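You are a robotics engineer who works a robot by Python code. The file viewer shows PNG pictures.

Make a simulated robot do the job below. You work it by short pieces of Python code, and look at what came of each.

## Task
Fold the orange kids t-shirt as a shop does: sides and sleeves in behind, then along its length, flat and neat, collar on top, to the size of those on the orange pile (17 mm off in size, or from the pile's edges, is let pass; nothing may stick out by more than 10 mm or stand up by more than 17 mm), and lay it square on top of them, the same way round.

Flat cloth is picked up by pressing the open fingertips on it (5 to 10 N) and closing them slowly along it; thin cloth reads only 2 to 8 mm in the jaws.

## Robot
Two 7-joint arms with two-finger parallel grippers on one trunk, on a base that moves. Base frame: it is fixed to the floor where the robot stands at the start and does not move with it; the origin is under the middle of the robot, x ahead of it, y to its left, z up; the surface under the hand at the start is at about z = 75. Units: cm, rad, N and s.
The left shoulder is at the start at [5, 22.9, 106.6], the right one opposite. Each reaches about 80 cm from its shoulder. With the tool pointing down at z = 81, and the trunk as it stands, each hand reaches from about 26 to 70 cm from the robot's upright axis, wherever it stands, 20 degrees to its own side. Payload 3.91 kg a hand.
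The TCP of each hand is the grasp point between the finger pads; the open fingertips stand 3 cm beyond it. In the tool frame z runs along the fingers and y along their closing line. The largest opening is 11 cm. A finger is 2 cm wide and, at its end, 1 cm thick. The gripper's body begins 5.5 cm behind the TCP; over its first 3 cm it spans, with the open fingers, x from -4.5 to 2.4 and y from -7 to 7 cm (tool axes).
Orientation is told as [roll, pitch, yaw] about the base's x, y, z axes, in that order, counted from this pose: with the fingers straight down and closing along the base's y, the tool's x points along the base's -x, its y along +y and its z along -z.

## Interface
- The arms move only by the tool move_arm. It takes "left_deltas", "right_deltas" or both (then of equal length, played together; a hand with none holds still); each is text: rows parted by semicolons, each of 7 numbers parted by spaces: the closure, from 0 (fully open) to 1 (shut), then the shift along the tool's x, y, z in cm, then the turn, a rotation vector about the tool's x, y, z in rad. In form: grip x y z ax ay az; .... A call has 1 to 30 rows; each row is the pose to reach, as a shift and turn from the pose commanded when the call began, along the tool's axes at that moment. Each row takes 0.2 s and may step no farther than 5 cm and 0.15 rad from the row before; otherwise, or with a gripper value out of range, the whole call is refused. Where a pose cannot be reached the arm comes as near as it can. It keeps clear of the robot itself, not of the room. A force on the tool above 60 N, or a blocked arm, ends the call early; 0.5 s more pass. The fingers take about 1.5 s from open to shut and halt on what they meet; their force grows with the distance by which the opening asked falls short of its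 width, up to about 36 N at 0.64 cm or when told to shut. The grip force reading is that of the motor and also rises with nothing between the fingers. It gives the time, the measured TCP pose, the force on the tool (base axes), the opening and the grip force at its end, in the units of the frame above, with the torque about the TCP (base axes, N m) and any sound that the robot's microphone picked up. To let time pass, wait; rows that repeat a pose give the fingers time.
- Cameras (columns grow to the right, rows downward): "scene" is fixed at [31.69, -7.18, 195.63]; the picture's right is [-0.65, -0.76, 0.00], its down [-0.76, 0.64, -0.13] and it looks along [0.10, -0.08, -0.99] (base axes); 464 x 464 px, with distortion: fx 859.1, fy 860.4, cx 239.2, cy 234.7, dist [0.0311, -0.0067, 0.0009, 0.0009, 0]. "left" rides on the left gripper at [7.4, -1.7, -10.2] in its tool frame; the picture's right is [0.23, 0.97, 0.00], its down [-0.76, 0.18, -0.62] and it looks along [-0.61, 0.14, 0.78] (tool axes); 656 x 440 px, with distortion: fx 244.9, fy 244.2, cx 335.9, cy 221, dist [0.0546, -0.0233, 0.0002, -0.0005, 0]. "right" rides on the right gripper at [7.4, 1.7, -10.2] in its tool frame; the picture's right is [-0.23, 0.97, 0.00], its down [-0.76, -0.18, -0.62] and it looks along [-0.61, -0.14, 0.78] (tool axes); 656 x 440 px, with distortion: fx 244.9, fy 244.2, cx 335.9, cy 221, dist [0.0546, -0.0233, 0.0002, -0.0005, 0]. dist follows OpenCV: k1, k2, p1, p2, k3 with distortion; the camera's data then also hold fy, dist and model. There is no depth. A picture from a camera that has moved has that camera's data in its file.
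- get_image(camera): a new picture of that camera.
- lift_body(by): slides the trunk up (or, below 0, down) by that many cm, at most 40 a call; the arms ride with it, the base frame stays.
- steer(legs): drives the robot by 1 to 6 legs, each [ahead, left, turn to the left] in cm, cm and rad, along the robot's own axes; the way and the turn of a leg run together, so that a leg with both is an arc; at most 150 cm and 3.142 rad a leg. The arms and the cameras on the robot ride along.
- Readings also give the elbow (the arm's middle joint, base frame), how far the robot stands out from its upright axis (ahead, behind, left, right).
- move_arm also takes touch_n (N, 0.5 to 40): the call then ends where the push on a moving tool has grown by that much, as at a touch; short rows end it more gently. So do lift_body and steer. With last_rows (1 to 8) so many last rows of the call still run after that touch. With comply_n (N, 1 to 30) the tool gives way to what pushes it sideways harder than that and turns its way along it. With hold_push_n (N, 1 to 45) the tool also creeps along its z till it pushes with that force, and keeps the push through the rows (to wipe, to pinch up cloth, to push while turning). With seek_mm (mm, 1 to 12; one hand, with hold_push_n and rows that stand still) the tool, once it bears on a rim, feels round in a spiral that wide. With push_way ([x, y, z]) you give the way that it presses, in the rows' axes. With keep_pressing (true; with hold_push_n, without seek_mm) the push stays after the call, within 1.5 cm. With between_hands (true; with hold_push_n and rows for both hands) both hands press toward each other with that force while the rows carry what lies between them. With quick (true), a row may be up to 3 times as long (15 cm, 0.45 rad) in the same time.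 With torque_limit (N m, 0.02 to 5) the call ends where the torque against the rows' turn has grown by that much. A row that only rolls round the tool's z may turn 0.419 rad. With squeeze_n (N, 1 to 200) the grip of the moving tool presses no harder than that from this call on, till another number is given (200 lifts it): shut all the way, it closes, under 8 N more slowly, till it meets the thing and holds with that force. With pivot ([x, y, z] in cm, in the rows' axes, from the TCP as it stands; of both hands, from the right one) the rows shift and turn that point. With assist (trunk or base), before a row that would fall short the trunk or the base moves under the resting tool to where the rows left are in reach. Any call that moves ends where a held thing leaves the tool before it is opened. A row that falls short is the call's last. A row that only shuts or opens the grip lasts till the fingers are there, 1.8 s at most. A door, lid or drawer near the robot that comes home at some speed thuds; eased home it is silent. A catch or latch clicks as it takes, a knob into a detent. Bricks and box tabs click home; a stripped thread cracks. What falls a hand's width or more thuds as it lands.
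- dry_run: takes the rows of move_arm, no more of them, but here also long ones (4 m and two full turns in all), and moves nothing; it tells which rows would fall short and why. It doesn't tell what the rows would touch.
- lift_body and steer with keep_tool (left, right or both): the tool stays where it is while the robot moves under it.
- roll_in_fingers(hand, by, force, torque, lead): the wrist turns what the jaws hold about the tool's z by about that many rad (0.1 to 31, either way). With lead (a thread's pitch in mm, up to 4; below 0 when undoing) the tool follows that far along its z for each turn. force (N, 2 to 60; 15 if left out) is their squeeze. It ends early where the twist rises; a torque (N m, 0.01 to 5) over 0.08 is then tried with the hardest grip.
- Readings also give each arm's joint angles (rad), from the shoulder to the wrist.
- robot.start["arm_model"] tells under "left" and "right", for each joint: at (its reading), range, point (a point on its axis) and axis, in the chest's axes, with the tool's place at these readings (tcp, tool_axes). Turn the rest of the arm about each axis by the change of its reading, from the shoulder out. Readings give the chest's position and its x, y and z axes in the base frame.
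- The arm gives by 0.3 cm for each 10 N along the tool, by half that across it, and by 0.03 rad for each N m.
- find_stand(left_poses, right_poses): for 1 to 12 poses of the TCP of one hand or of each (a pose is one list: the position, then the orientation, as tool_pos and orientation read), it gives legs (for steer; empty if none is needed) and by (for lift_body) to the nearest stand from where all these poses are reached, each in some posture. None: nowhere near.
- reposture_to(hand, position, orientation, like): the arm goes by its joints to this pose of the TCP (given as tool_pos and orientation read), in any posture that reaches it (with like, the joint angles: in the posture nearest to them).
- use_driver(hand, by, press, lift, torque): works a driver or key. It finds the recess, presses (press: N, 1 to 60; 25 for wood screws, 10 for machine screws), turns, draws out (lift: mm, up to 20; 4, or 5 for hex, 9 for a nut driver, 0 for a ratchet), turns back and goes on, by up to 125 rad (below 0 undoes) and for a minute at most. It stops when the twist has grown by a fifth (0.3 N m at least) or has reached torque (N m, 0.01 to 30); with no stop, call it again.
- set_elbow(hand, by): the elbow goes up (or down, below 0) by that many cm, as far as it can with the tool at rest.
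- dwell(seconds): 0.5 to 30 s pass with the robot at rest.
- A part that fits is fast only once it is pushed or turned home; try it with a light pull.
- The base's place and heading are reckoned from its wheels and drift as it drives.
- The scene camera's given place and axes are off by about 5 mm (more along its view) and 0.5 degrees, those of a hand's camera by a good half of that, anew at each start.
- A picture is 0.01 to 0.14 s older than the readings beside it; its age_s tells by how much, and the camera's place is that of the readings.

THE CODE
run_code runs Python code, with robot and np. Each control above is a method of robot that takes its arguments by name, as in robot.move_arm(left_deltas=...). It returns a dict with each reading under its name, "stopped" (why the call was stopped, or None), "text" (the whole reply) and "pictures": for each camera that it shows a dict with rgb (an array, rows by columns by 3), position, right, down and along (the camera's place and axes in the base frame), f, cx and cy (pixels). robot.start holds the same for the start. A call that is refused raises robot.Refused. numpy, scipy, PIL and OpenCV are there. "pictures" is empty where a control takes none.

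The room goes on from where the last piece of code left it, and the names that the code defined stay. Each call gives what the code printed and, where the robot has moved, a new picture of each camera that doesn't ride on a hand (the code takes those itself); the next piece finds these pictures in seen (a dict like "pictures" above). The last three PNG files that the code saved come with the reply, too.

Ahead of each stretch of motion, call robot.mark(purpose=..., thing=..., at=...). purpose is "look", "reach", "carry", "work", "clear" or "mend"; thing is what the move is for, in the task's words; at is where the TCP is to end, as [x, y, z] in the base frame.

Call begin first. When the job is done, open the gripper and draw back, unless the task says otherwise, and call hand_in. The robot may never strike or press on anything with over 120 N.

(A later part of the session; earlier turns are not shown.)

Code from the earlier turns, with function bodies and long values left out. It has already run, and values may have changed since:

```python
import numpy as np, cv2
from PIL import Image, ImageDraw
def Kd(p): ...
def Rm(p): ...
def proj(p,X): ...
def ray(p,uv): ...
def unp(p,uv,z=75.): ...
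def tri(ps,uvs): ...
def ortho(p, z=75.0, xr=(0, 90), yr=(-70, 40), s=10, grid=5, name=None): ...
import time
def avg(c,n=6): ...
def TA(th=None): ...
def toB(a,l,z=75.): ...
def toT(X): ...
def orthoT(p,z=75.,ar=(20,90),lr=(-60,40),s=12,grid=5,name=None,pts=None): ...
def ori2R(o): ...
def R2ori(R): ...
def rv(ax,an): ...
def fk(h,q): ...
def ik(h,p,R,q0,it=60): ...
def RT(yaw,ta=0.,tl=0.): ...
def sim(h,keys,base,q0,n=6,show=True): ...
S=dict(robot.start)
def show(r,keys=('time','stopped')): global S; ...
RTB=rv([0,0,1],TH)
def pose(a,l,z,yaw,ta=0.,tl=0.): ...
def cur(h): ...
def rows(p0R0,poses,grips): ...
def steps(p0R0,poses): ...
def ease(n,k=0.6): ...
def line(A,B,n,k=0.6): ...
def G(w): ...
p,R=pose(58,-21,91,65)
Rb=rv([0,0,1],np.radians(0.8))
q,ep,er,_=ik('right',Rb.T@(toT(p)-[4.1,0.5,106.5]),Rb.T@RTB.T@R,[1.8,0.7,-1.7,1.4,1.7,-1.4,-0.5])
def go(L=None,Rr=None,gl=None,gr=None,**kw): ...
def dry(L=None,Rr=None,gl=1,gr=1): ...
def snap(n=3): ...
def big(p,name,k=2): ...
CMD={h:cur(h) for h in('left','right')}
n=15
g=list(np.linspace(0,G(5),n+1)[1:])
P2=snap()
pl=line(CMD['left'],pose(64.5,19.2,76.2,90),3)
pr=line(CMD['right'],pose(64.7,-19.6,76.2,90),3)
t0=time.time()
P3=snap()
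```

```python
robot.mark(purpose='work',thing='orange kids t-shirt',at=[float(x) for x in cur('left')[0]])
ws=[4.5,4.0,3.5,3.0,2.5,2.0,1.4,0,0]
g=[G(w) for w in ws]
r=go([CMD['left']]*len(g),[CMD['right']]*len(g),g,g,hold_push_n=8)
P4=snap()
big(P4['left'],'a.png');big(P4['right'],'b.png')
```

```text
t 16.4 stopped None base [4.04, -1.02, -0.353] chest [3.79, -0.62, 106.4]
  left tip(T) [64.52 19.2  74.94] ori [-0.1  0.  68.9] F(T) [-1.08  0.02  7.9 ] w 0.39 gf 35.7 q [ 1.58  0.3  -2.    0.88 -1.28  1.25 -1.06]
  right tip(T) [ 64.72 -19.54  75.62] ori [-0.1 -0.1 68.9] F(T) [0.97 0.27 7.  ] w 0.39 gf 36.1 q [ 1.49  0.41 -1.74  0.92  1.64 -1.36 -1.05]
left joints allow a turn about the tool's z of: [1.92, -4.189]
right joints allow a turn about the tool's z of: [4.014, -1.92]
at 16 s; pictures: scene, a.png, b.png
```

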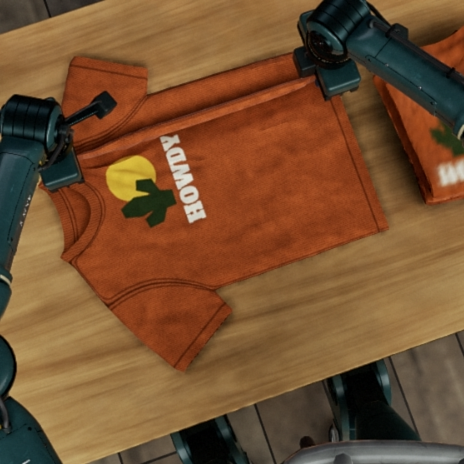

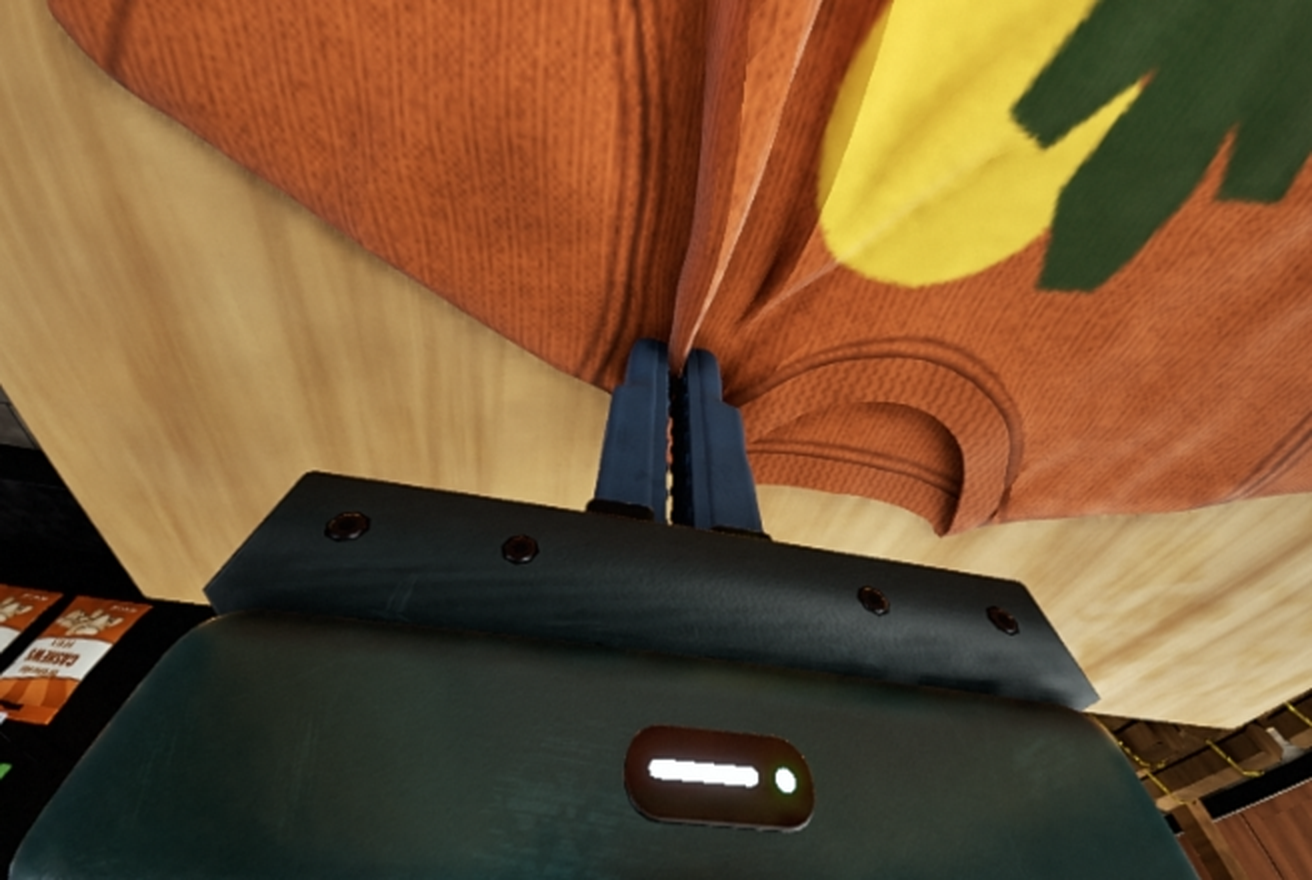

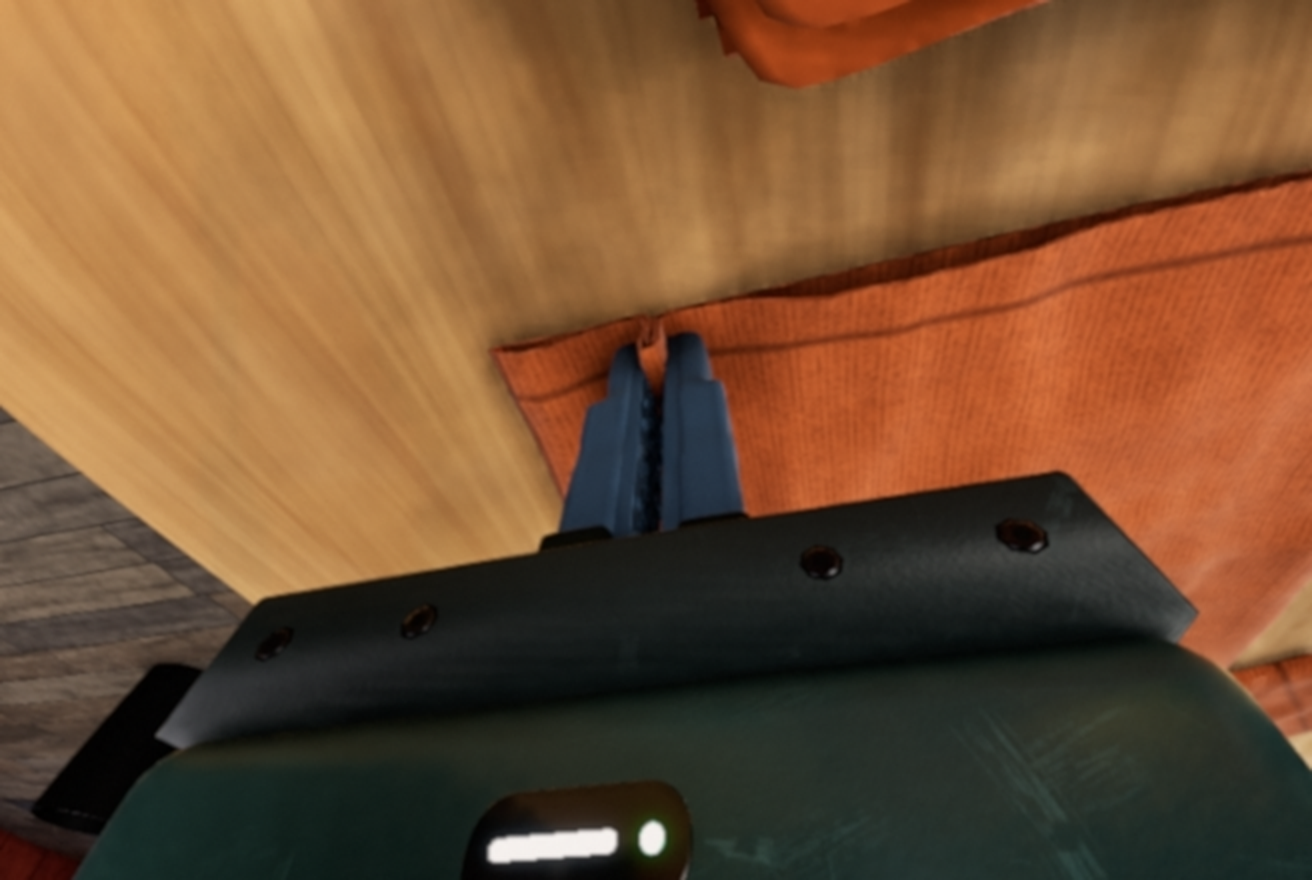

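```python
def crop(p,box,k,name,gam=1.):
    a=(255*(p['rgb']/255.)**gam).astype(np.uint8)
    im=Image.fromarray(a).crop(box); im.resize((int(im.width*k),int(im.height*k)),Image.BICUBIC).save(name)
pr_=avg('right',10)
crop(pr_,(235,120,415,230),7,'a.png',0.8)
crop(avg('left',6),(260,60,440,240),5,'b.png',0.8)
orthoT(P4['scene'],z=75.4,ar=(25,85),lr=(-30,30),s=16,name='c.png')
```

```text
at 16 s; pictures: a.png, b.png, c.png
```

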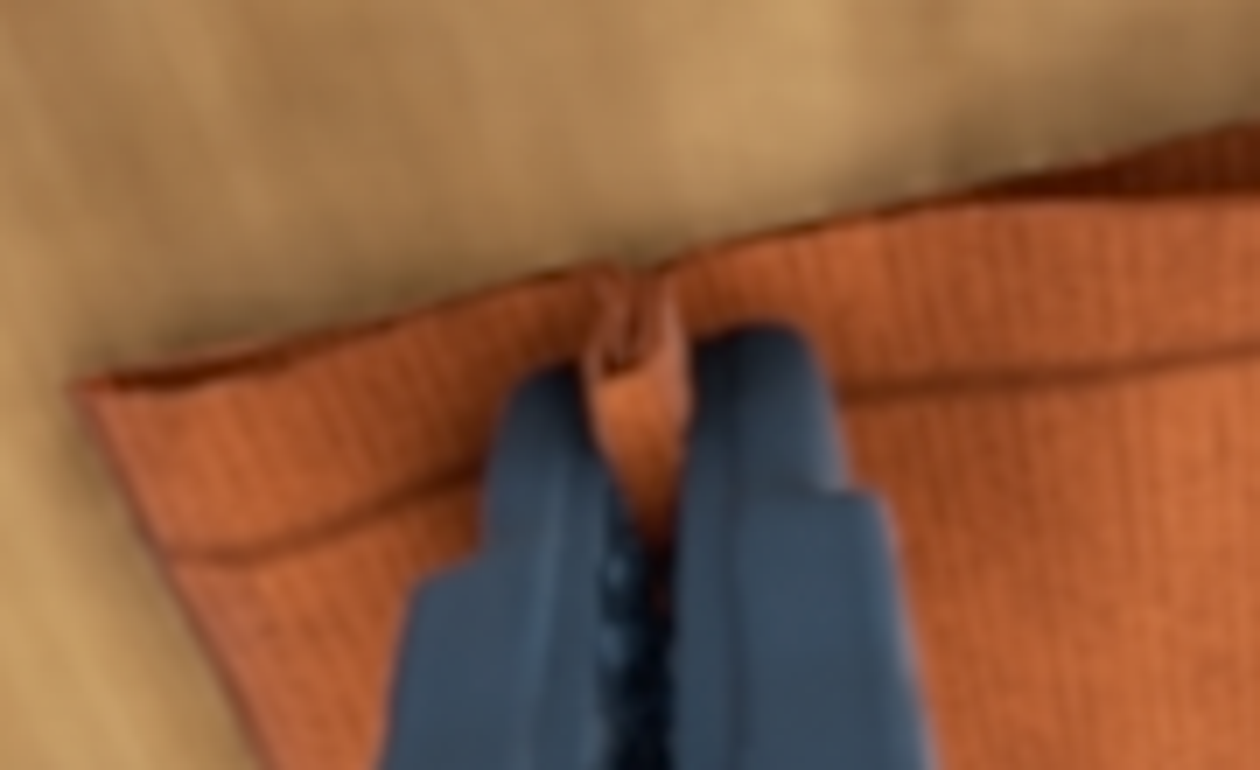

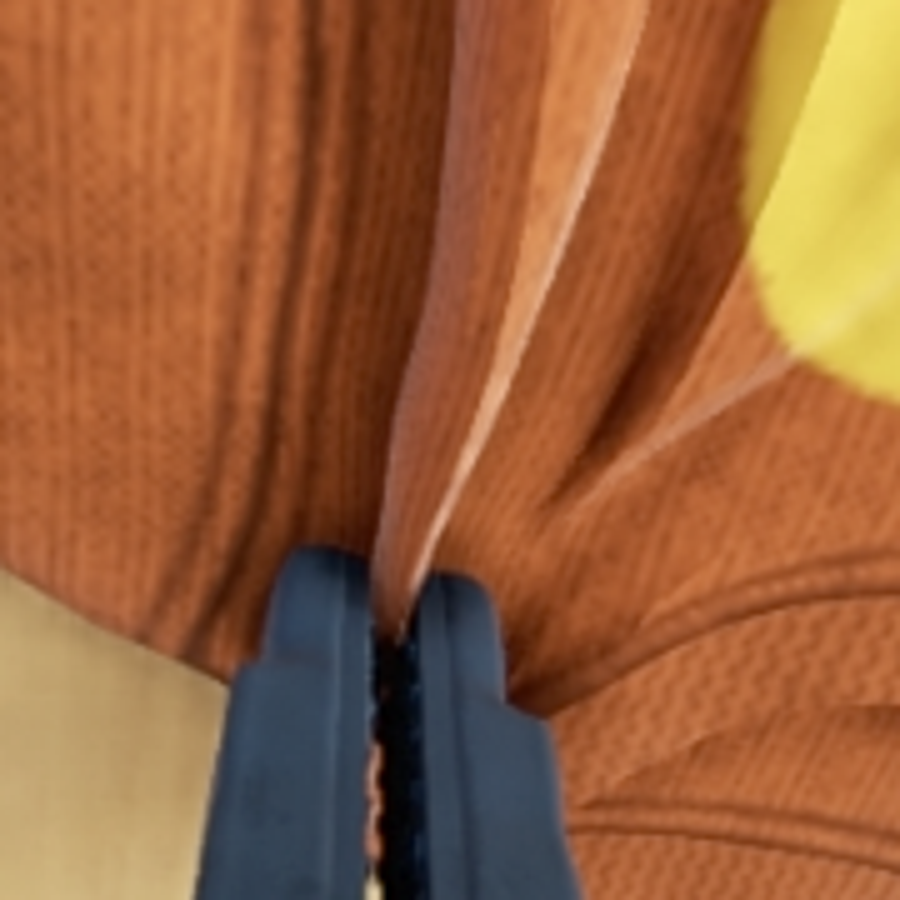

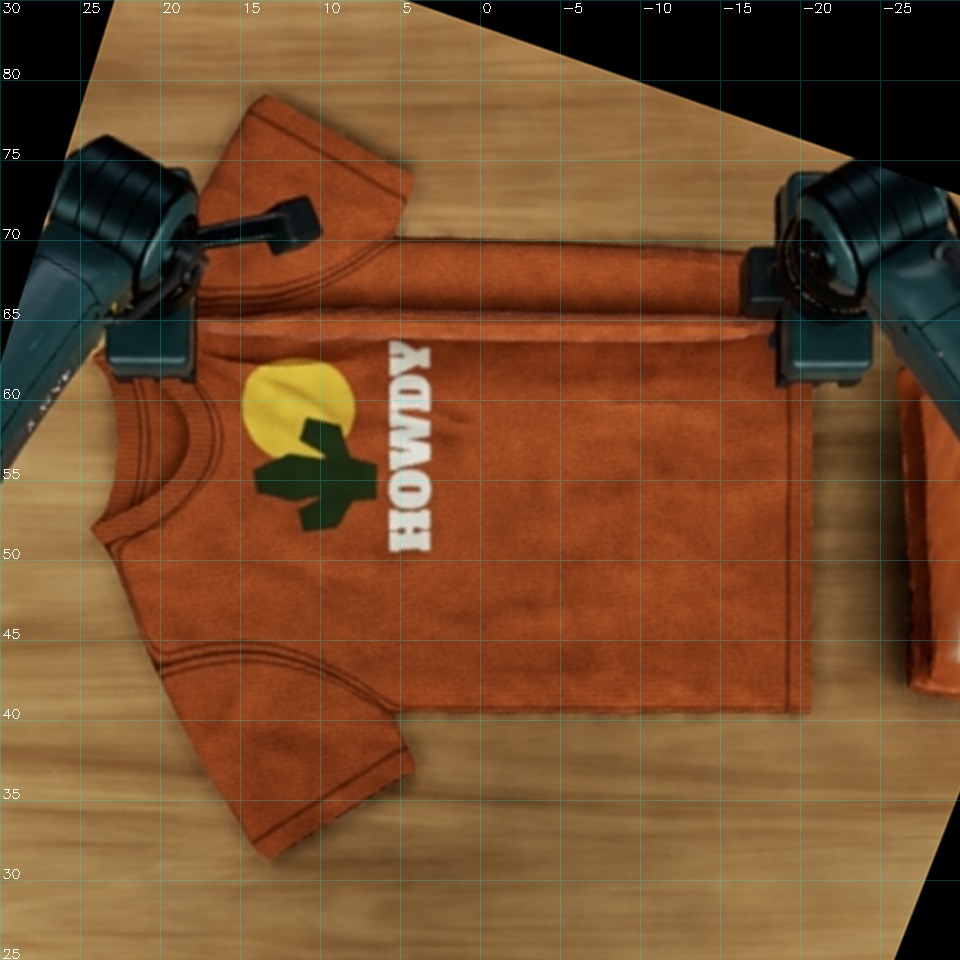

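```python
n=18
pl=line(CMD['left'],pose(67.5,19.3,110.2,90,-22),n,0.9); pr=line(CMD['right'],pose(67.7,-19.7,110.8,90,-22),n,0.9)
dry(pl,pr)
robot.mark(purpose='work',thing='orange kids t-shirt',at=[float(x) for x in pl[-1][0]])
r=go(pl,pr,1,1)
P5=snap()
big(P5['left'],'a.png');big(P5['right'],'b.png');big(P5['scene'],'c.png')
```

```text
L steps [2.94 0.03]
R steps [2.93 0.03]
every row is in reach
t 20.4 stopped None base [4.04, -1.02, -0.353] chest [3.91, -0.67, 106.48]
  left tip(T) [ 67.54  19.28 109.67] ori [-21.9   0.   68.9] F(T) [-0.62 -0.34  0.1 ] w 0.39 gf 35.6 q [ 2.13  0.36 -1.85  0.95 -1.3   1.49 -1.03]
  right tip(T) [ 67.67 -19.74 110.21] ori [-21.7  -0.2  68.9] F(T) [-0.32  0.84 -0.6 ] w 0.39 gf 35.4 q [ 2.03  0.44 -1.59  0.96  1.62 -1.62 -1.04]
left joints allow a turn about the tool's z of: [1.92, -4.189]
right joints allow a turn about the tool's z of: [4.014, -1.92]
at 21 s; pictures: scene, a.png, b.png, c.png
```

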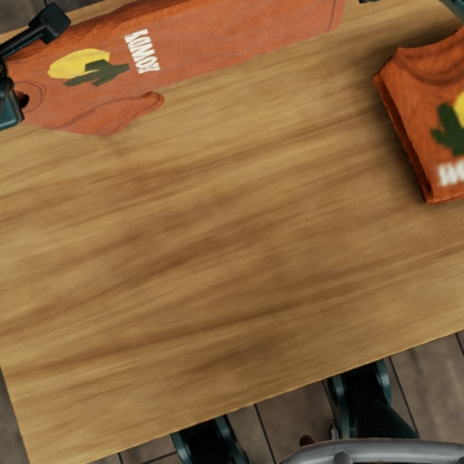

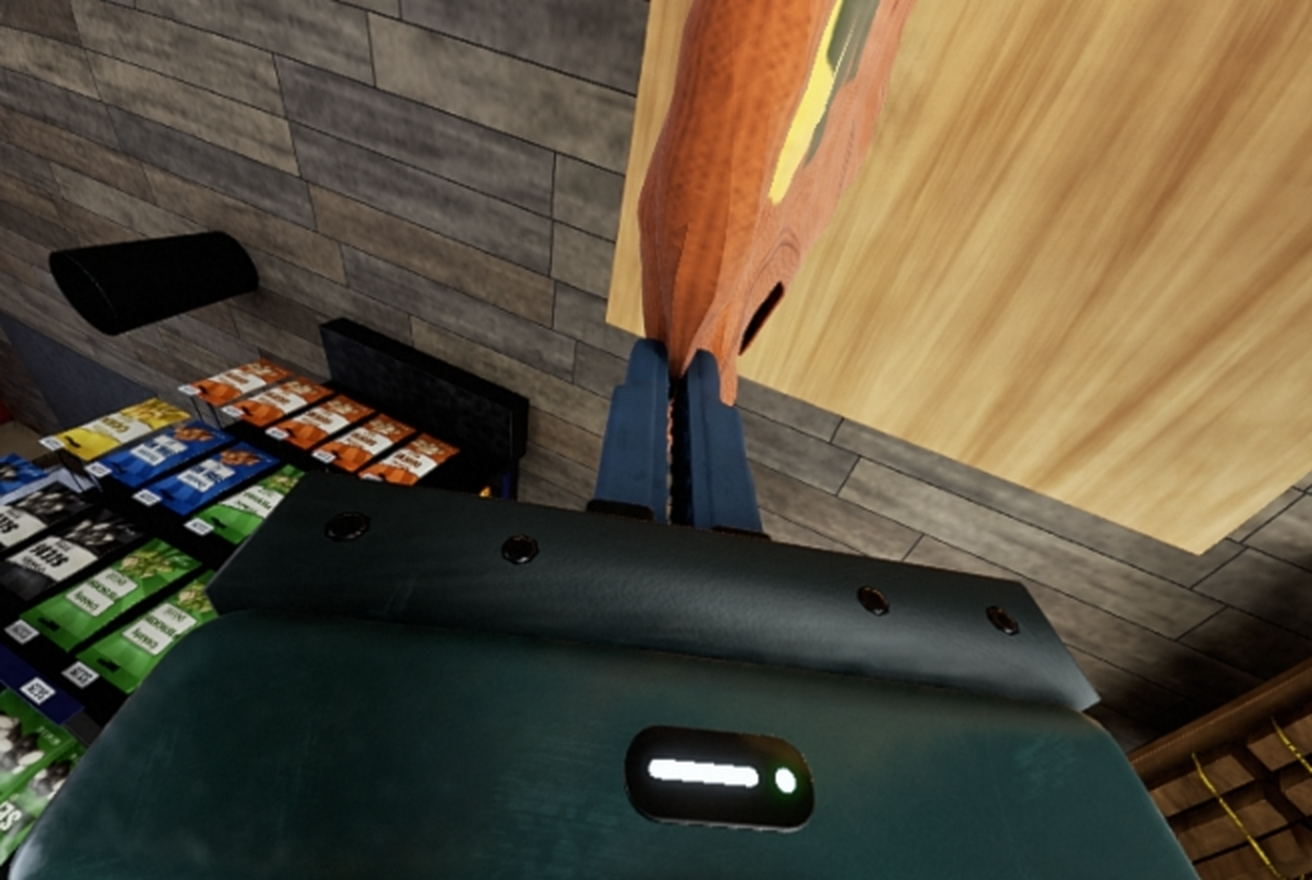

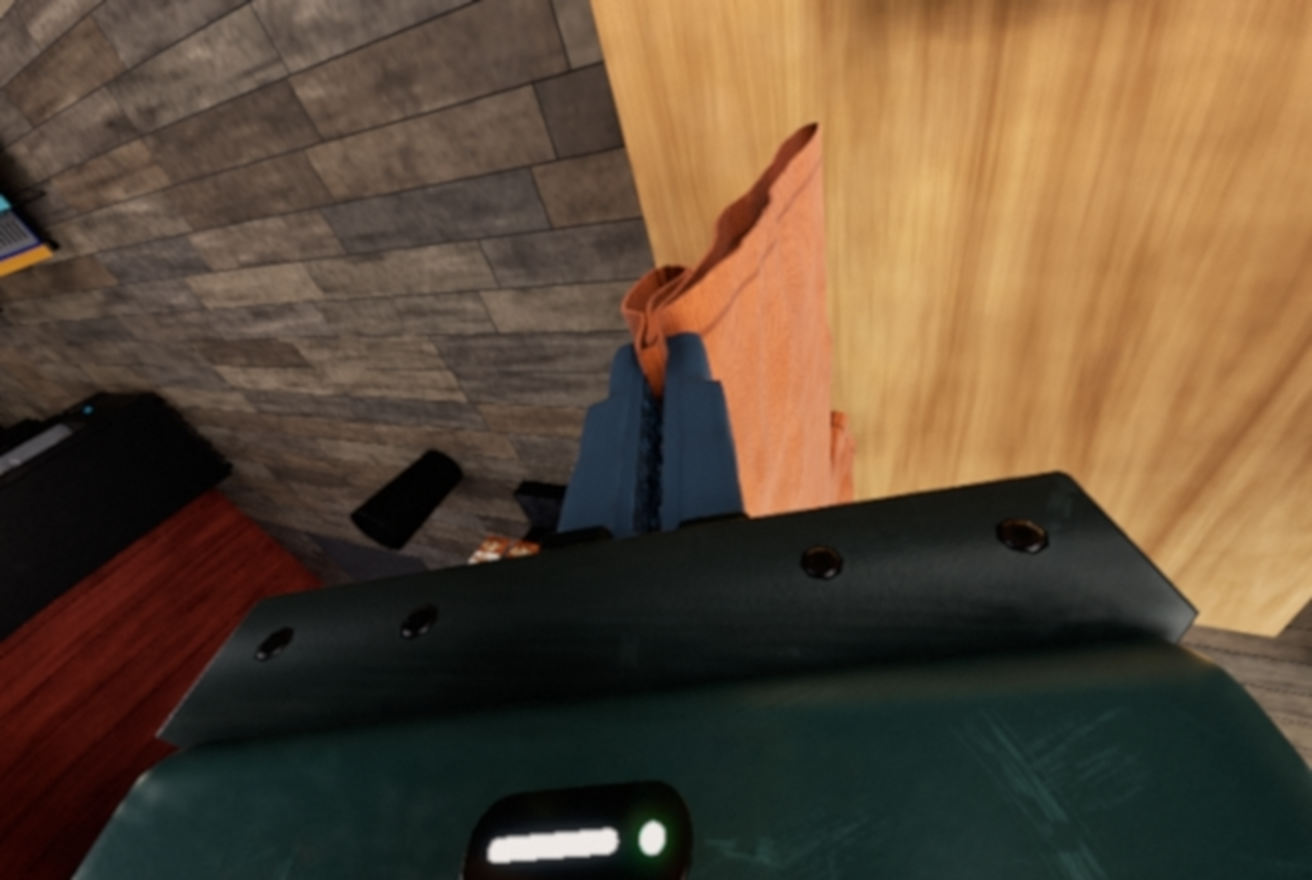

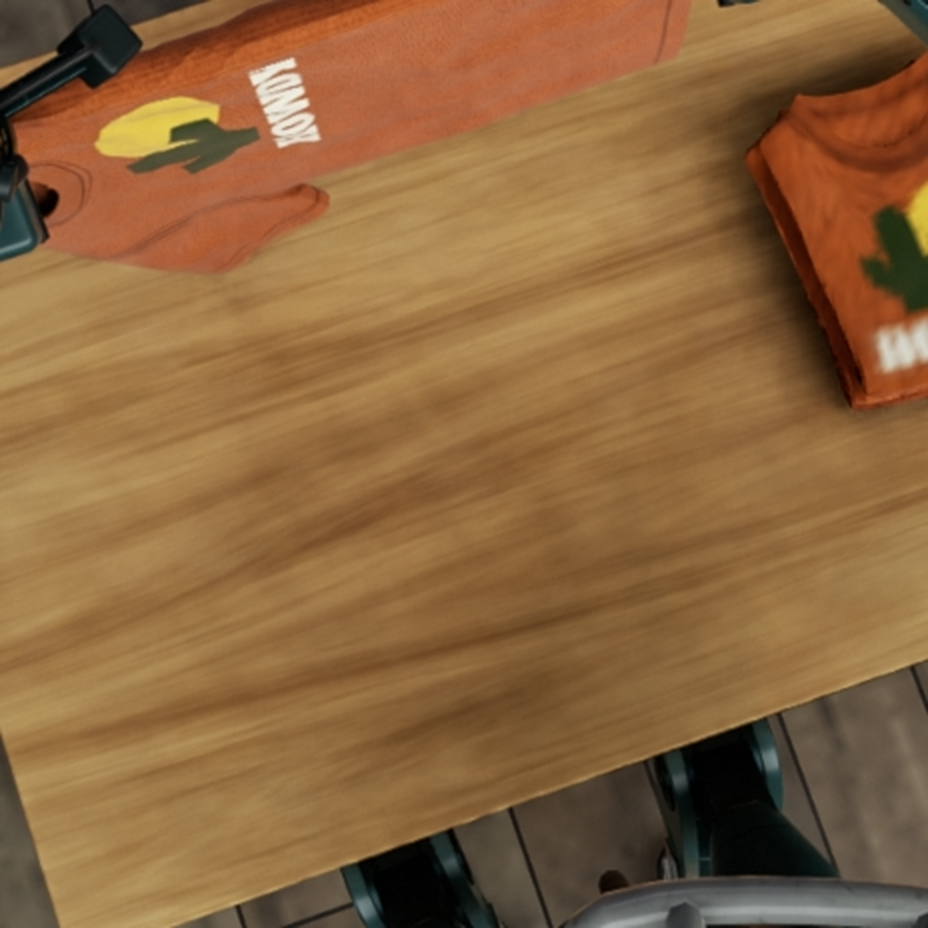

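```python
for uv in [(112,136),(163,99),(338,28)]:
    print(uv,[toT(unp(P5['scene'],uv,z))[0].round(1) for z in(75,77,80,84)])
X,e=tri([P5['scene'],P5['right']],[(338,28.5),(409,62)]); print(toT(X),e)
X,e=tri([P5['scene'],P5['right']],[(163,99),(420,206)]); print(toT(X),e)
crop(P5['scene'],(0,40,200,180),6,'a.png')
def keypath(keys,n,k=0.6):
    """smooth path through keys (a,l,z,yaw,ta,tl), even in arc length with eased ends"""
    from scipy.interpolate import PchipInterpolator
    K=np.array([list(x)+[0]*(6-len(x)) for x in keys],float)
    d=np.sqrt((np.diff(K[:,:3],axis=0)**2).sum(1)+((np.diff(K[:,3:],axis=0)*0.25)**2).sum(1))
    s=np.r_[0,np.cumsum(d)]; f=PchipInterpolator(s/s[-1],K)
    return [f(x) for x in np.minimum(ease(n,k),1)]
def PP(ks): return [pose(*k) for k in ks]
for F,tl in((38,-25),(39,-25),(38,-20)):
    kl=keypath([(67.5,19.3,109.7,90,-22),(F+2,19.3,78.5,90,tl),(F,19.3,76,90,tl)],24); kr=keypath([(67.7,-19.7,110.2,90,-22),(F+2.2,-19.7,79,90,tl),(F+.2,-19.7,76.6,90,tl)],24)
    dry(PP(kl),PP(kr))
```

```text
(112, 136) [array([66.2, 12. , 75. ]), array([65.6, 11.9, 77. ]), array([64.8, 11.7, 80. ]), array([63.7, 11.5, 84. ])]
(163, 99) [array([68.9,  3.4, 75. ]), array([68.3,  3.4, 77. ]), array([67.4,  3.4, 80. ]), array([66.2,  3.5, 84. ])]
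(338, 28) [array([ 70.5, -24.1,  75. ]), array([ 69.9, -23.6,  77. ]), array([ 68.9, -22.9,  80. ]), array([ 67.6, -21.9,  84. ])]
[ 67.08 -21.43  85.94] [0.11335393792785096, 0.11335393792783725]
[66.83  3.46 81.94] [0.01163429827562703, 0.011634298275632851]
L steps [2.51 0.  ]
R steps [2.5  0.01]
right hand would fall short: row 24 (row 24: joint 4 at its end (1 is at the shoulder); short by 0.8 cm and 0.0 rad; the last pose is in reach with the trunk moved by 5.0 cm; with assist the robot looks for a place from which the rows are in reach)
L steps [2.47 0.  ]
R steps [2.47 0.01]
every row is in reach
L steps [2.5 0. ]
R steps [2.49 0.01]
every row is in reach
at 21 s; pictures: scene, a.png
```

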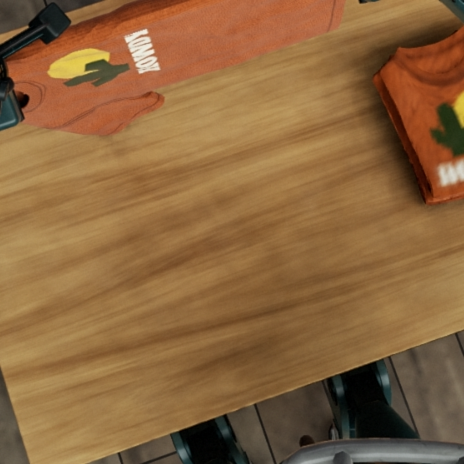

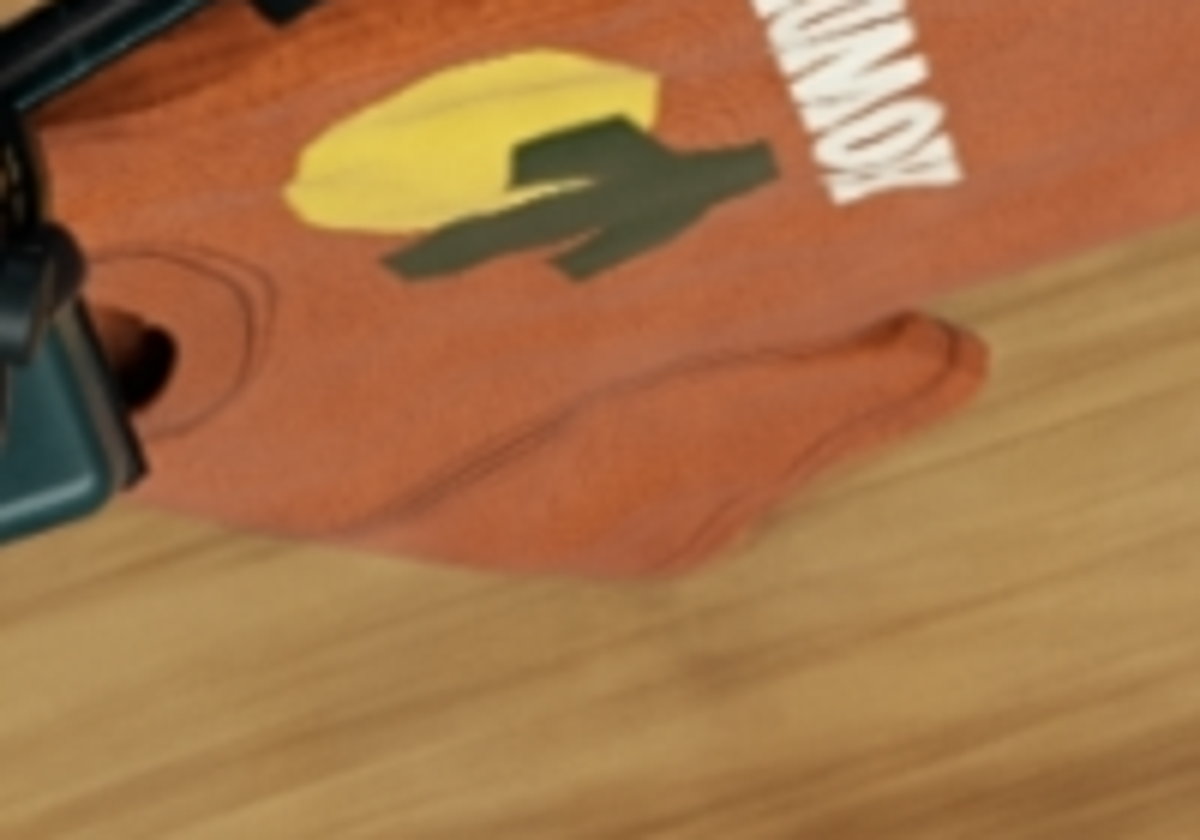

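```python
for zc in(112,115,118):
    print(zc); base=(4.1,0.5,0.8,zc)
    for h,l,l2,a2 in(('left',19.3,10,64.8),('right',-19.7,-19.6,56)):
        sim(h,[(75,l,110,90,-30,0),(50,l,89,90,-28,0),(34.5,l,76,90,-28,0),(31.5,l,76,90,-22,0),(45,l,85,90,-10,0),(a2,l2,75,90,0,0)],base,S[h+'_joint angles'])
```

```text
112
l [ 75.   19.3 110.   90.  -30.    0. ] err 0.0 0.00 [ 1.99  0.28 -1.88  0.78 -1.39  1.25 -1.1 ] elb [ 37.  31. 124.]
l [ 50.   19.3  89.   90.  -28.    0. ] err 0.0 0.00 [ 1.8   0.88 -1.96  2.2  -2.08  1.21 -0.14] elb [ 29.  46. 116.]
l [ 34.5  19.3  76.   90.  -28.    0. ] err 0.3 0.01 [ 1.15  0.97 -1.99  2.49 -2.84  1.42  0.19] elb [ 25.  48. 103.]
l [ 31.5  19.3  76.   90.  -22.    0. ] err 2.1 0.06 [ 1.14  0.99 -1.98  2.49 -2.74  1.44  0.17] elb [ 25.  49. 103.]
l [ 45.   19.3  85.   90.  -10.    0. ] err 0.0 0.00 [ 1.54  0.89 -1.73  2.13 -1.85  1.37 -0.31] elb [ 29.  47. 111.]
l [64.8 10.  75.  90.   0.   0. ] err 0.0 0.00 [ 1.34  0.05 -1.68  0.59 -1.6   1.31 -1.02] elb [ 39.  23. 105.]
r [ 75.  -19.7 110.   90.  -30.    0. ] err 0.0 0.00 [ 1.89  0.38 -1.62  0.85  1.51 -1.36 -1.08] elb [ 38. -32. 121.]
r [ 50.  -19.7  89.   90.  -28.    0. ] err 0.0 0.00 [ 1.7   0.99 -1.85  2.23  1.04 -1.26 -0.21] elb [ 28. -47. 114.]
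r [ 34.5 -19.7  76.   90.  -28.    0. ] err 1.3 0.03 [ 1.08  1.08 -1.94  2.49  0.26 -1.38  0.14] elb [ 24. -49. 104.]
r [ 31.5 -19.7  76.   90.  -22.    0. ] err 3.1 0.08 [ 1.06  1.1  -1.92  2.49  0.36 -1.4   0.12] elb [ 23. -49. 104.]
r [ 45.  -19.7  85.   90.  -10.    0. ] err 0.0 0.00 [ 1.46  0.98 -1.63  2.16  1.27 -1.41 -0.35] elb [ 28. -47. 110.]
r [ 56.  -19.6  75.   90.    0.    0. ] err 0.0 0.00 [ 1.32  0.65 -1.67  1.41  1.41 -1.3  -0.76] elb [ 35. -39. 105.]
115
l [ 75.   19.3 110.   90.  -30.    0. ] err 0.0 0.00 [ 1.95  0.31 -1.9   0.86 -1.42  1.2  -1.05] elb [ 37.  32. 126.]
l [ 50.   19.3  89.   90.  -28.    0. ] err 0.0 0.00 [ 1.71  0.87 -1.97  2.18 -2.17  1.18 -0.11] elb [ 30.  46. 117.]
l [ 34.5  19.3  76.   90.  -28.    0. ] err 1.4 0.07 [ 1.16  0.92 -2.1   2.42 -2.84  1.36  0.26] elb [ 26.  47. 106.]
l [ 31.5  19.3  76.   90.  -22.    0. ] err 0.0 0.00 [ 1.04  0.97 -1.98  2.47 -2.83  1.39  0.17] elb [ 25.  48. 105.]
l [ 45.   19.3  85.   90.  -10.    0. ] err 0.0 0.00 [ 1.44  0.88 -1.71  2.1  -1.94  1.35 -0.31] elb [ 29.  46. 112.]
l [64.8 10.  75.  90.   0.   0. ] err 0.0 0.00 [ 1.27 -0.02 -1.64  0.45 -1.65  1.28 -1.1 ] elb [ 38.  21. 106.]
r [ 75.  -19.7 110.   90.  -30.    0. ] err 0.0 0.00 [ 1.85  0.42 -1.64  0.92  1.49 -1.31 -1.04] elb [ 38. -33. 123.]
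r [ 50.  -19.7  89.   90.  -28.    0. ] err 0.0 0.00 [ 1.64  0.98 -1.89  2.21  0.95 -1.22 -0.17] elb [ 29. -47. 116.]
r [ 34.5 -19.7  76.   90.  -28.    0. ] err 0.0 0.00 [ 1.01  1.05 -1.96  2.44  0.18 -1.34  0.16] elb [ 24. -48. 105.]
r [ 31.5 -19.7  76.   90.  -22.    0. ] err 0.0 0.00 [ 1.    1.07 -1.95  2.49  0.28 -1.35  0.14] elb [ 23. -48. 105.]
r [ 45.  -19.7  85.   90.  -10.    0. ] err 0.0 0.00 [ 1.41  0.97 -1.68  2.13  1.2  -1.36 -0.34] elb [ 29. -47. 112.]
r [ 56.  -19.6  75.   90.    0.    0. ] err 0.0 0.00 [ 1.28  0.62 -1.69  1.36  1.39 -1.24 -0.78] elb [ 35. -38. 107.]
118
l [ 75.   19.3 110.   90.  -30.    0. ] err 0.0 0.00 [ 1.92  0.34 -1.92  0.92 -1.45  1.14 -1.  ] elb [ 37.  32. 128.]
l [ 50.   19.3  89.   90.  -28.    0. ] err 0.0 0.00 [ 1.62  0.86 -1.98  2.15 -2.26  1.16 -0.08] elb [ 30.  46. 118.]
l [ 34.5  19.3  76.   90.  -28.    0. ] err 2.4 0.13 [ 1.17  0.86 -2.21  2.34 -2.84  1.31  0.35] elb [ 28.  46. 109.]
l [ 31.5  19.3  76.   90.  -22.    0. ] err 0.9 0.05 [ 1.04  0.92 -2.06  2.38 -2.84  1.33  0.23] elb [ 25.  47. 107.]
l [ 45.   19.3  85.   90.  -10.    0. ] err 0.0 0.00 [ 1.43  0.86 -1.81  2.07 -1.99  1.27 -0.29] elb [ 30.  46. 115.]
l [64.8 10.  75.  90.   0.   0. ] err 0.1 0.00 [ 1.22 -0.17 -1.67  0.13 -1.59  1.22 -1.26] elb [ 37.  17. 107.]
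r [ 75.  -19.7 110.   90.  -30.    0. ] err 0.0 0.00 [ 1.81  0.44 -1.65  0.98  1.46 -1.26 -1.  ] elb [ 38. -33. 125.]
r [ 50.  -19.7  89.   90.  -28.    0. ] err 0.0 0.00 [ 1.57  0.96 -1.92  2.18  0.86 -1.17 -0.14] elb [ 29. -46. 117.]
r [ 34.5 -19.7  76.   90.  -28.    0. ] err 0.0 0.00 [ 0.93  1.02 -1.96  2.35  0.11 -1.29  0.18] elb [ 24. -48. 107.]
r [ 31.5 -19.7  76.   90.  -22.    0. ] err 0.0 0.00 [ 0.92  1.04 -1.95  2.4   0.21 -1.3   0.15] elb [ 23. -48. 107.]
r [ 45.  -19.7  85.   90.  -10.    0. ] err 0.0 0.00 [ 1.34  0.96 -1.7   2.1   1.12 -1.3  -0.33] elb [ 29. -46. 113.]
r [ 56.  -19.6  75.   90.    0.    0. ] err 0.0 0.00 [ 1.22  0.59 -1.7   1.29  1.37 -1.19 -0.8 ] elb [ 35. -38. 109.]
at 21 s; pictures: none, as the robot has not moved
```

```python
robot.mark(purpose='work',thing='orange kids t-shirt',at=[float(x) for x in pose(35,20.3,76,90,-24)[0]])
r=robot.lift_body(by=8,keep_tool='both'); show(r)
CMD={h:cur(h) for h in('left','right')}
def tipT(h): 
    p,R=CMD[h]; return toT(p+3*R[:,2])
tl_,tr_=tipT('left'),tipT('right')
kl0=keypath([(*tl_,90,-22),(75,19.5,110.4,90,-28)],6,1.0); kr0=keypath([(*tr_,90,-22),(75.2,-19.5,110.9,90,-28)],6,1.0)
prof=[(75,0,110.4,-28),(65,0.3,104.3,-27),(52,0.7,93.2,-26),(40,1,80.8,-24),(36.6,1,77.0,-24),(35,1,76.0,-24)]
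kl1=keypath([(a,19.5+d,z,90,t) for a,d,z,t in prof],24,0.7); kr1=keypath([(a+.2,-19.5+d,z+.55,90,t) for a,d,z,t in prof],24,0.7)
pl=PP(kl0+kl1);pr=PP(kr0+kr1)
dry(pl,pr)
print(np.array(kl0+kl1)[:,:3].T)
```

```text
t 23.2 stopped None base [4.04, -1.02, -0.353] chest [3.9, -0.69, 114.38]
  left tip(T) [ 67.56  19.31 109.58] ori [-21.9   0.   68.9] F(T) [-0.07 -0.67 -0.2 ] w 0.39 gf 35.9 q [ 2.06  0.45 -1.92  1.16 -1.35  1.33 -0.91]
  right tip(T) [ 67.77 -19.79 110.24] ori [-21.8  -0.1  68.7] F(T) [-0.25  0.65 -0.4 ] w 0.39 gf 35.9 q [ 1.92  0.54 -1.64  1.17  1.58 -1.48 -0.93]
L steps [3.09 0.03]
R steps [3.09 0.03]
every row is in reach
[[ 68.06  69.42  71.28  73.14  74.5   75.    74.27  73.26  72.    70.49  68.77  66.88  64.85  62.71  60.49  58.23  55.94  53.67  51.42  49.24  47.16  45.19  43.35
   41.65  40.12  38.8   37.68  36.66  35.73  35.  ]
 [ 19.32  19.36  19.41  19.45  19.49  19.5   19.52  19.55  19.59  19.63  19.69  19.74  19.8   19.87  19.94  20.01  20.08  20.15  20.22  20.28  20.35  20.41  20.46
   20.49  20.5   20.5   20.5   20.5   20.5   20.5 ]
 [109.63 109.78 109.99 110.19 110.34 110.4  110.01 109.47 108.76 107.88 106.82 105.59 104.19 102.6  100.82  98.89  96.86  94.76  92.65  90.53  88.42  86.37  84.41
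   82.59  80.92  79.37  78.03  77.04  76.41  76.  ]]
at 23 s; pictures: scene
```

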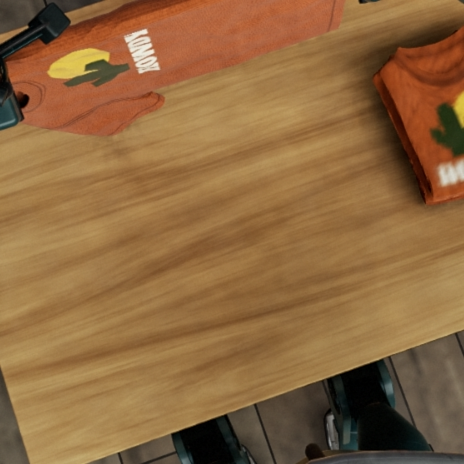

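```python
kl0=keypath([(*tl_,90,-22),(75,19.5,110.4,90,-28)],8,1.0); kr0=keypath([(*tr_,90,-22),(75.2,-19.5,110.9,90,-28)],8,1.0)
kl1=keypath([(a,19.5+d,z,90,t) for a,d,z,t in prof],22,0.8); kr1=keypath([(a+.2,-19.5+d,z+.55,90,t) for a,d,z,t in prof],22,0.8)
pl=PP(kl0+kl1);pr=PP(kr0+kr1)
r=go(pl,pr,1,1)
P6=snap()
big(P6['left'],'a.png');big(P6['right'],'b.png');orthoT(P6['scene'],z=75.4,ar=(22,80),lr=(-30,32),s=16,name='c.png')
```

```text
t 29.8 stopped None base [4.05, -1.02, -0.353] chest [3.88, -0.67, 114.55]
  left tip(T) [34.95 20.42 76.1 ] ori [-24.1  -0.1  68.9] F(T) [-0.45 -0.5   0.1 ] w 0.39 gf 36.2 q [ 1.32  0.93 -2.19  2.41 -2.77  1.27  0.25]
  right tip(T) [ 35.2  -18.67  76.49] ori [-24.   -0.2  69.3] F(T) [0.09 0.89 0.  ] w 0.39 gf 36.0 q [ 1.27  0.98 -2.12  2.43  0.38 -1.29  0.21]
left joints allow a turn about the tool's z of: [3.491, -3.316]
right joints allow a turn about the tool's z of: [4.363, -3.491]
at 30 s; pictures: scene, a.png, b.png, c.png
```

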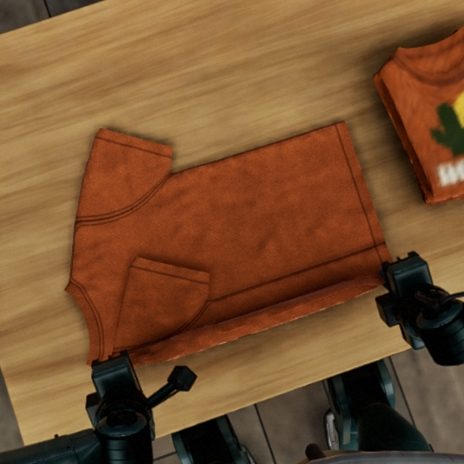

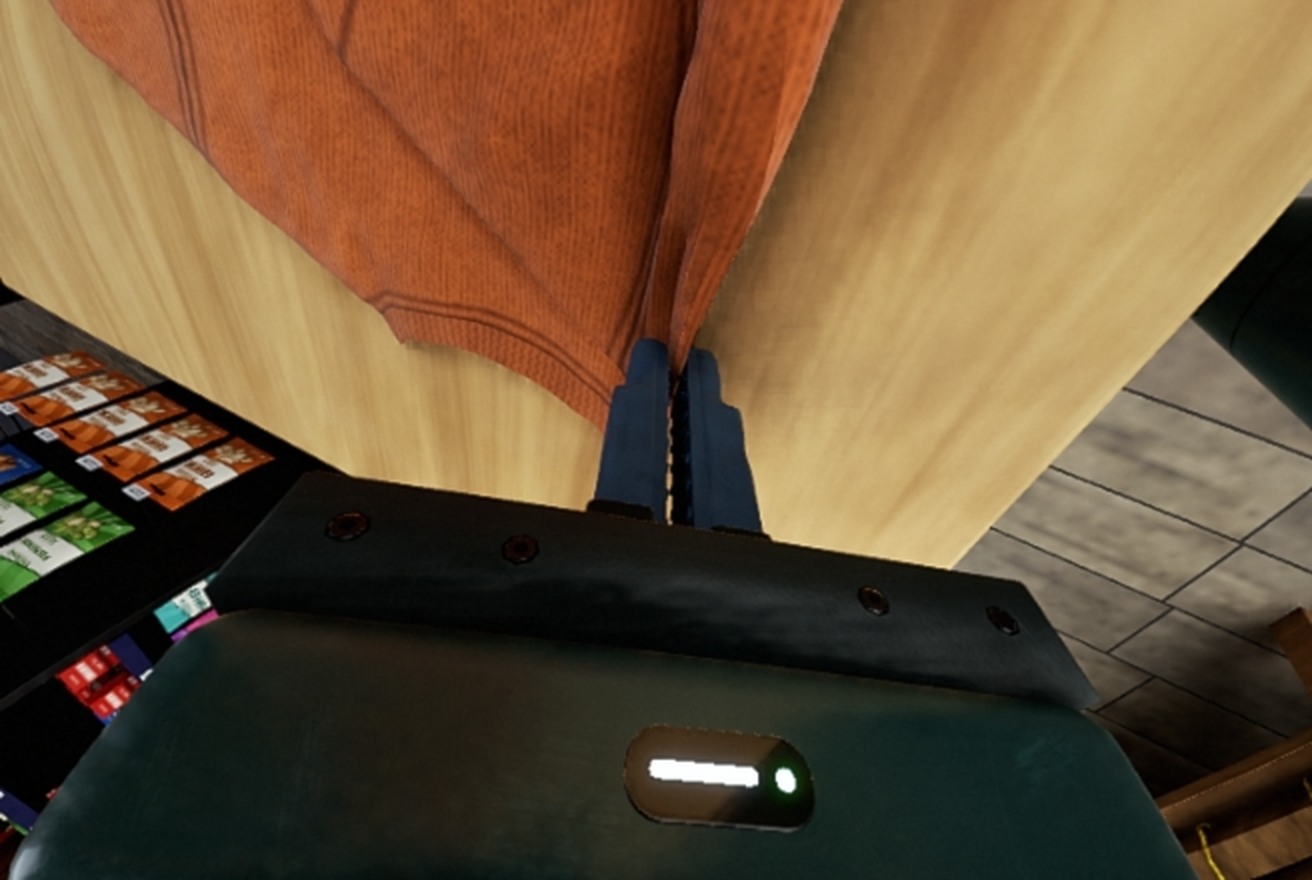

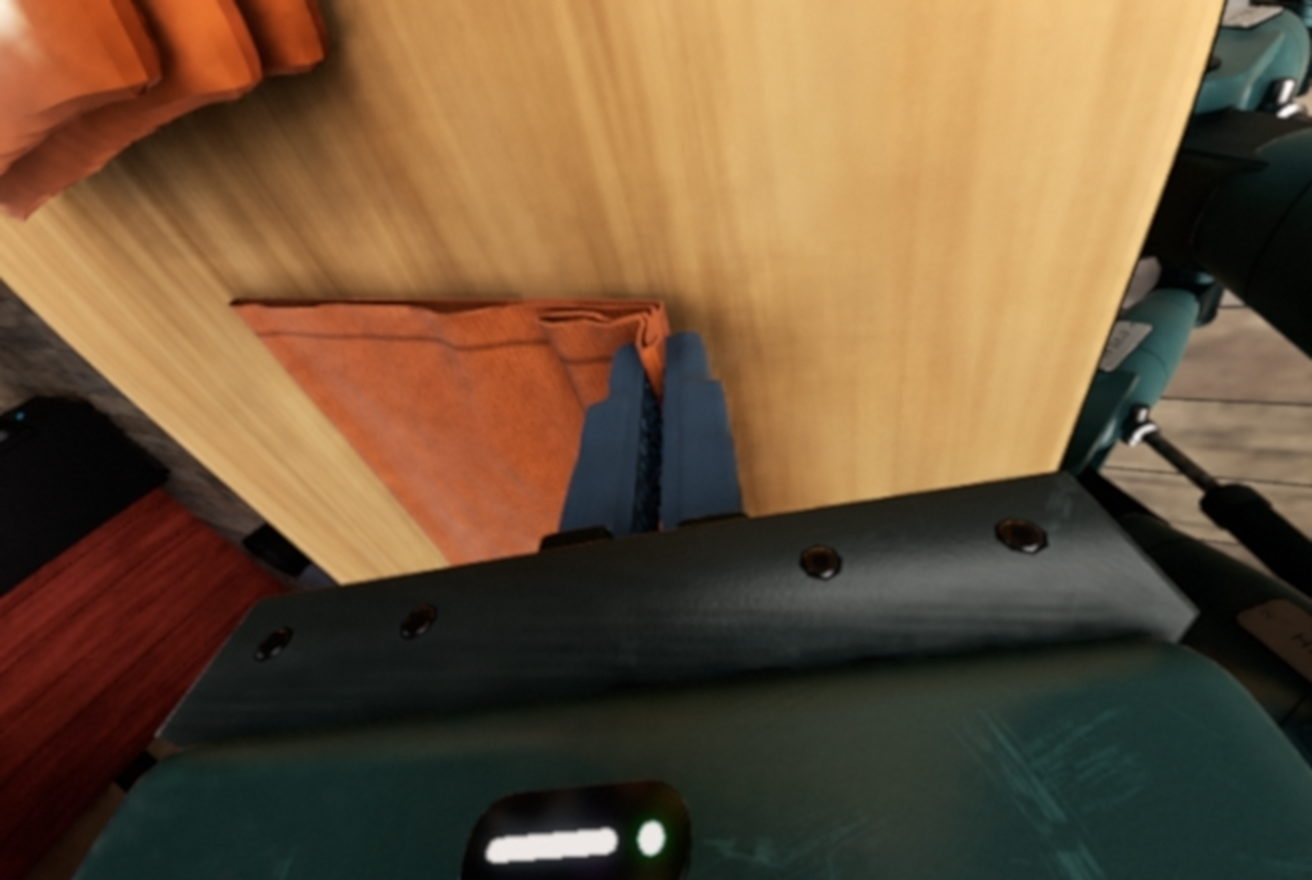

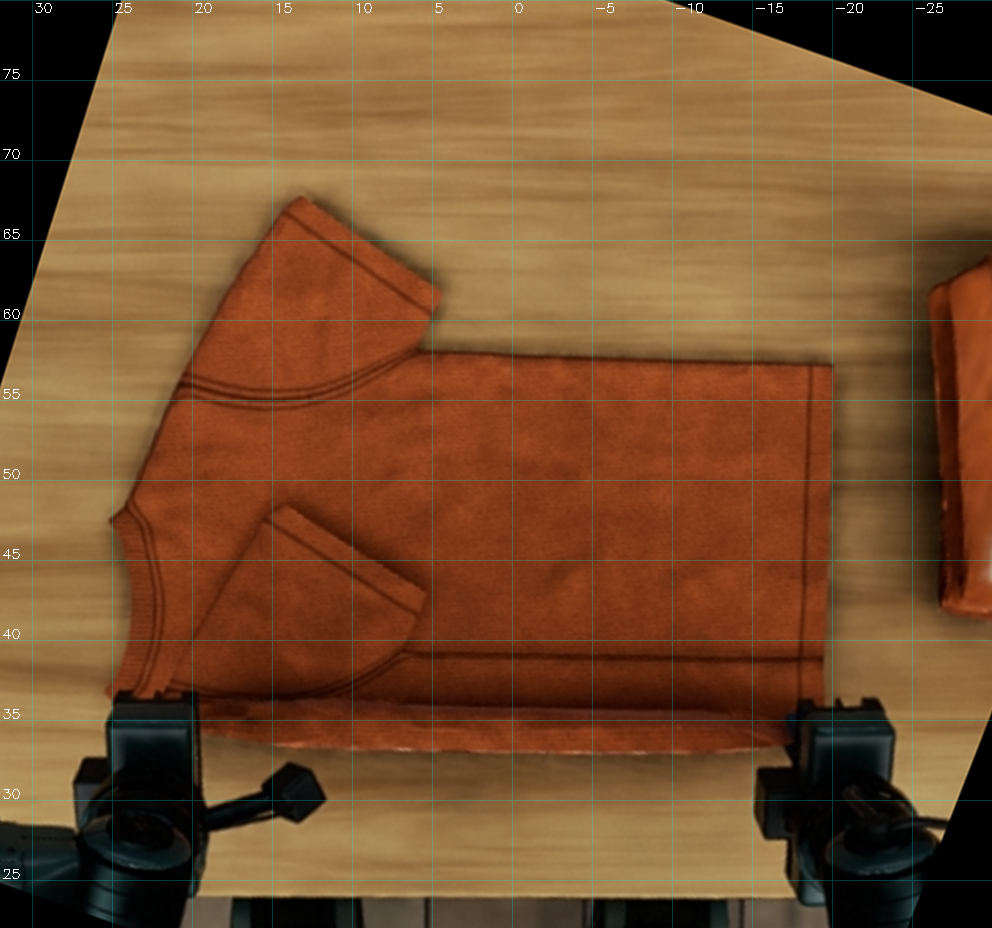

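```python
robot.mark(purpose='clear',thing='orange kids t-shirt',at=[float(x) for x in cur('left')[0]])
r=go([CMD['left']],[CMD['right']],G(3),G(3))
P7=snap()
big(P7['left'],'a.png');crop(P7['right'],(200,100,440,260),5,'b.png');orthoT(P7['scene'],z=75.4,ar=(22,80),lr=(-30,32),s=16,name='c.png')
```

```text
t 30.8 stopped None base [4.04, -1.02, -0.353] chest [3.87, -0.67, 114.55]
  left tip(T) [34.97 20.43 76.1 ] ori [-24.1  -0.1  68.9] F(T) [-0.29  0.21  0.2 ] w 2.96 gf 0.0 q [ 1.32  0.93 -2.19  2.41 -2.76  1.27  0.25]
  right tip(T) [ 35.2  -18.65  76.5 ] ori [-24.   -0.1  69.3] F(T) [ 0.13 -0.06  0.  ] w 3.0 gf 0.0 q [ 1.27  0.97 -2.12  2.43  0.38 -1.29  0.21]
left joints allow a turn about the tool's z of: [3.491, -3.316]
right joints allow a turn about the tool's z of: [4.363, -3.491]
at 31 s; pictures: scene, a.png, b.png, c.png
```

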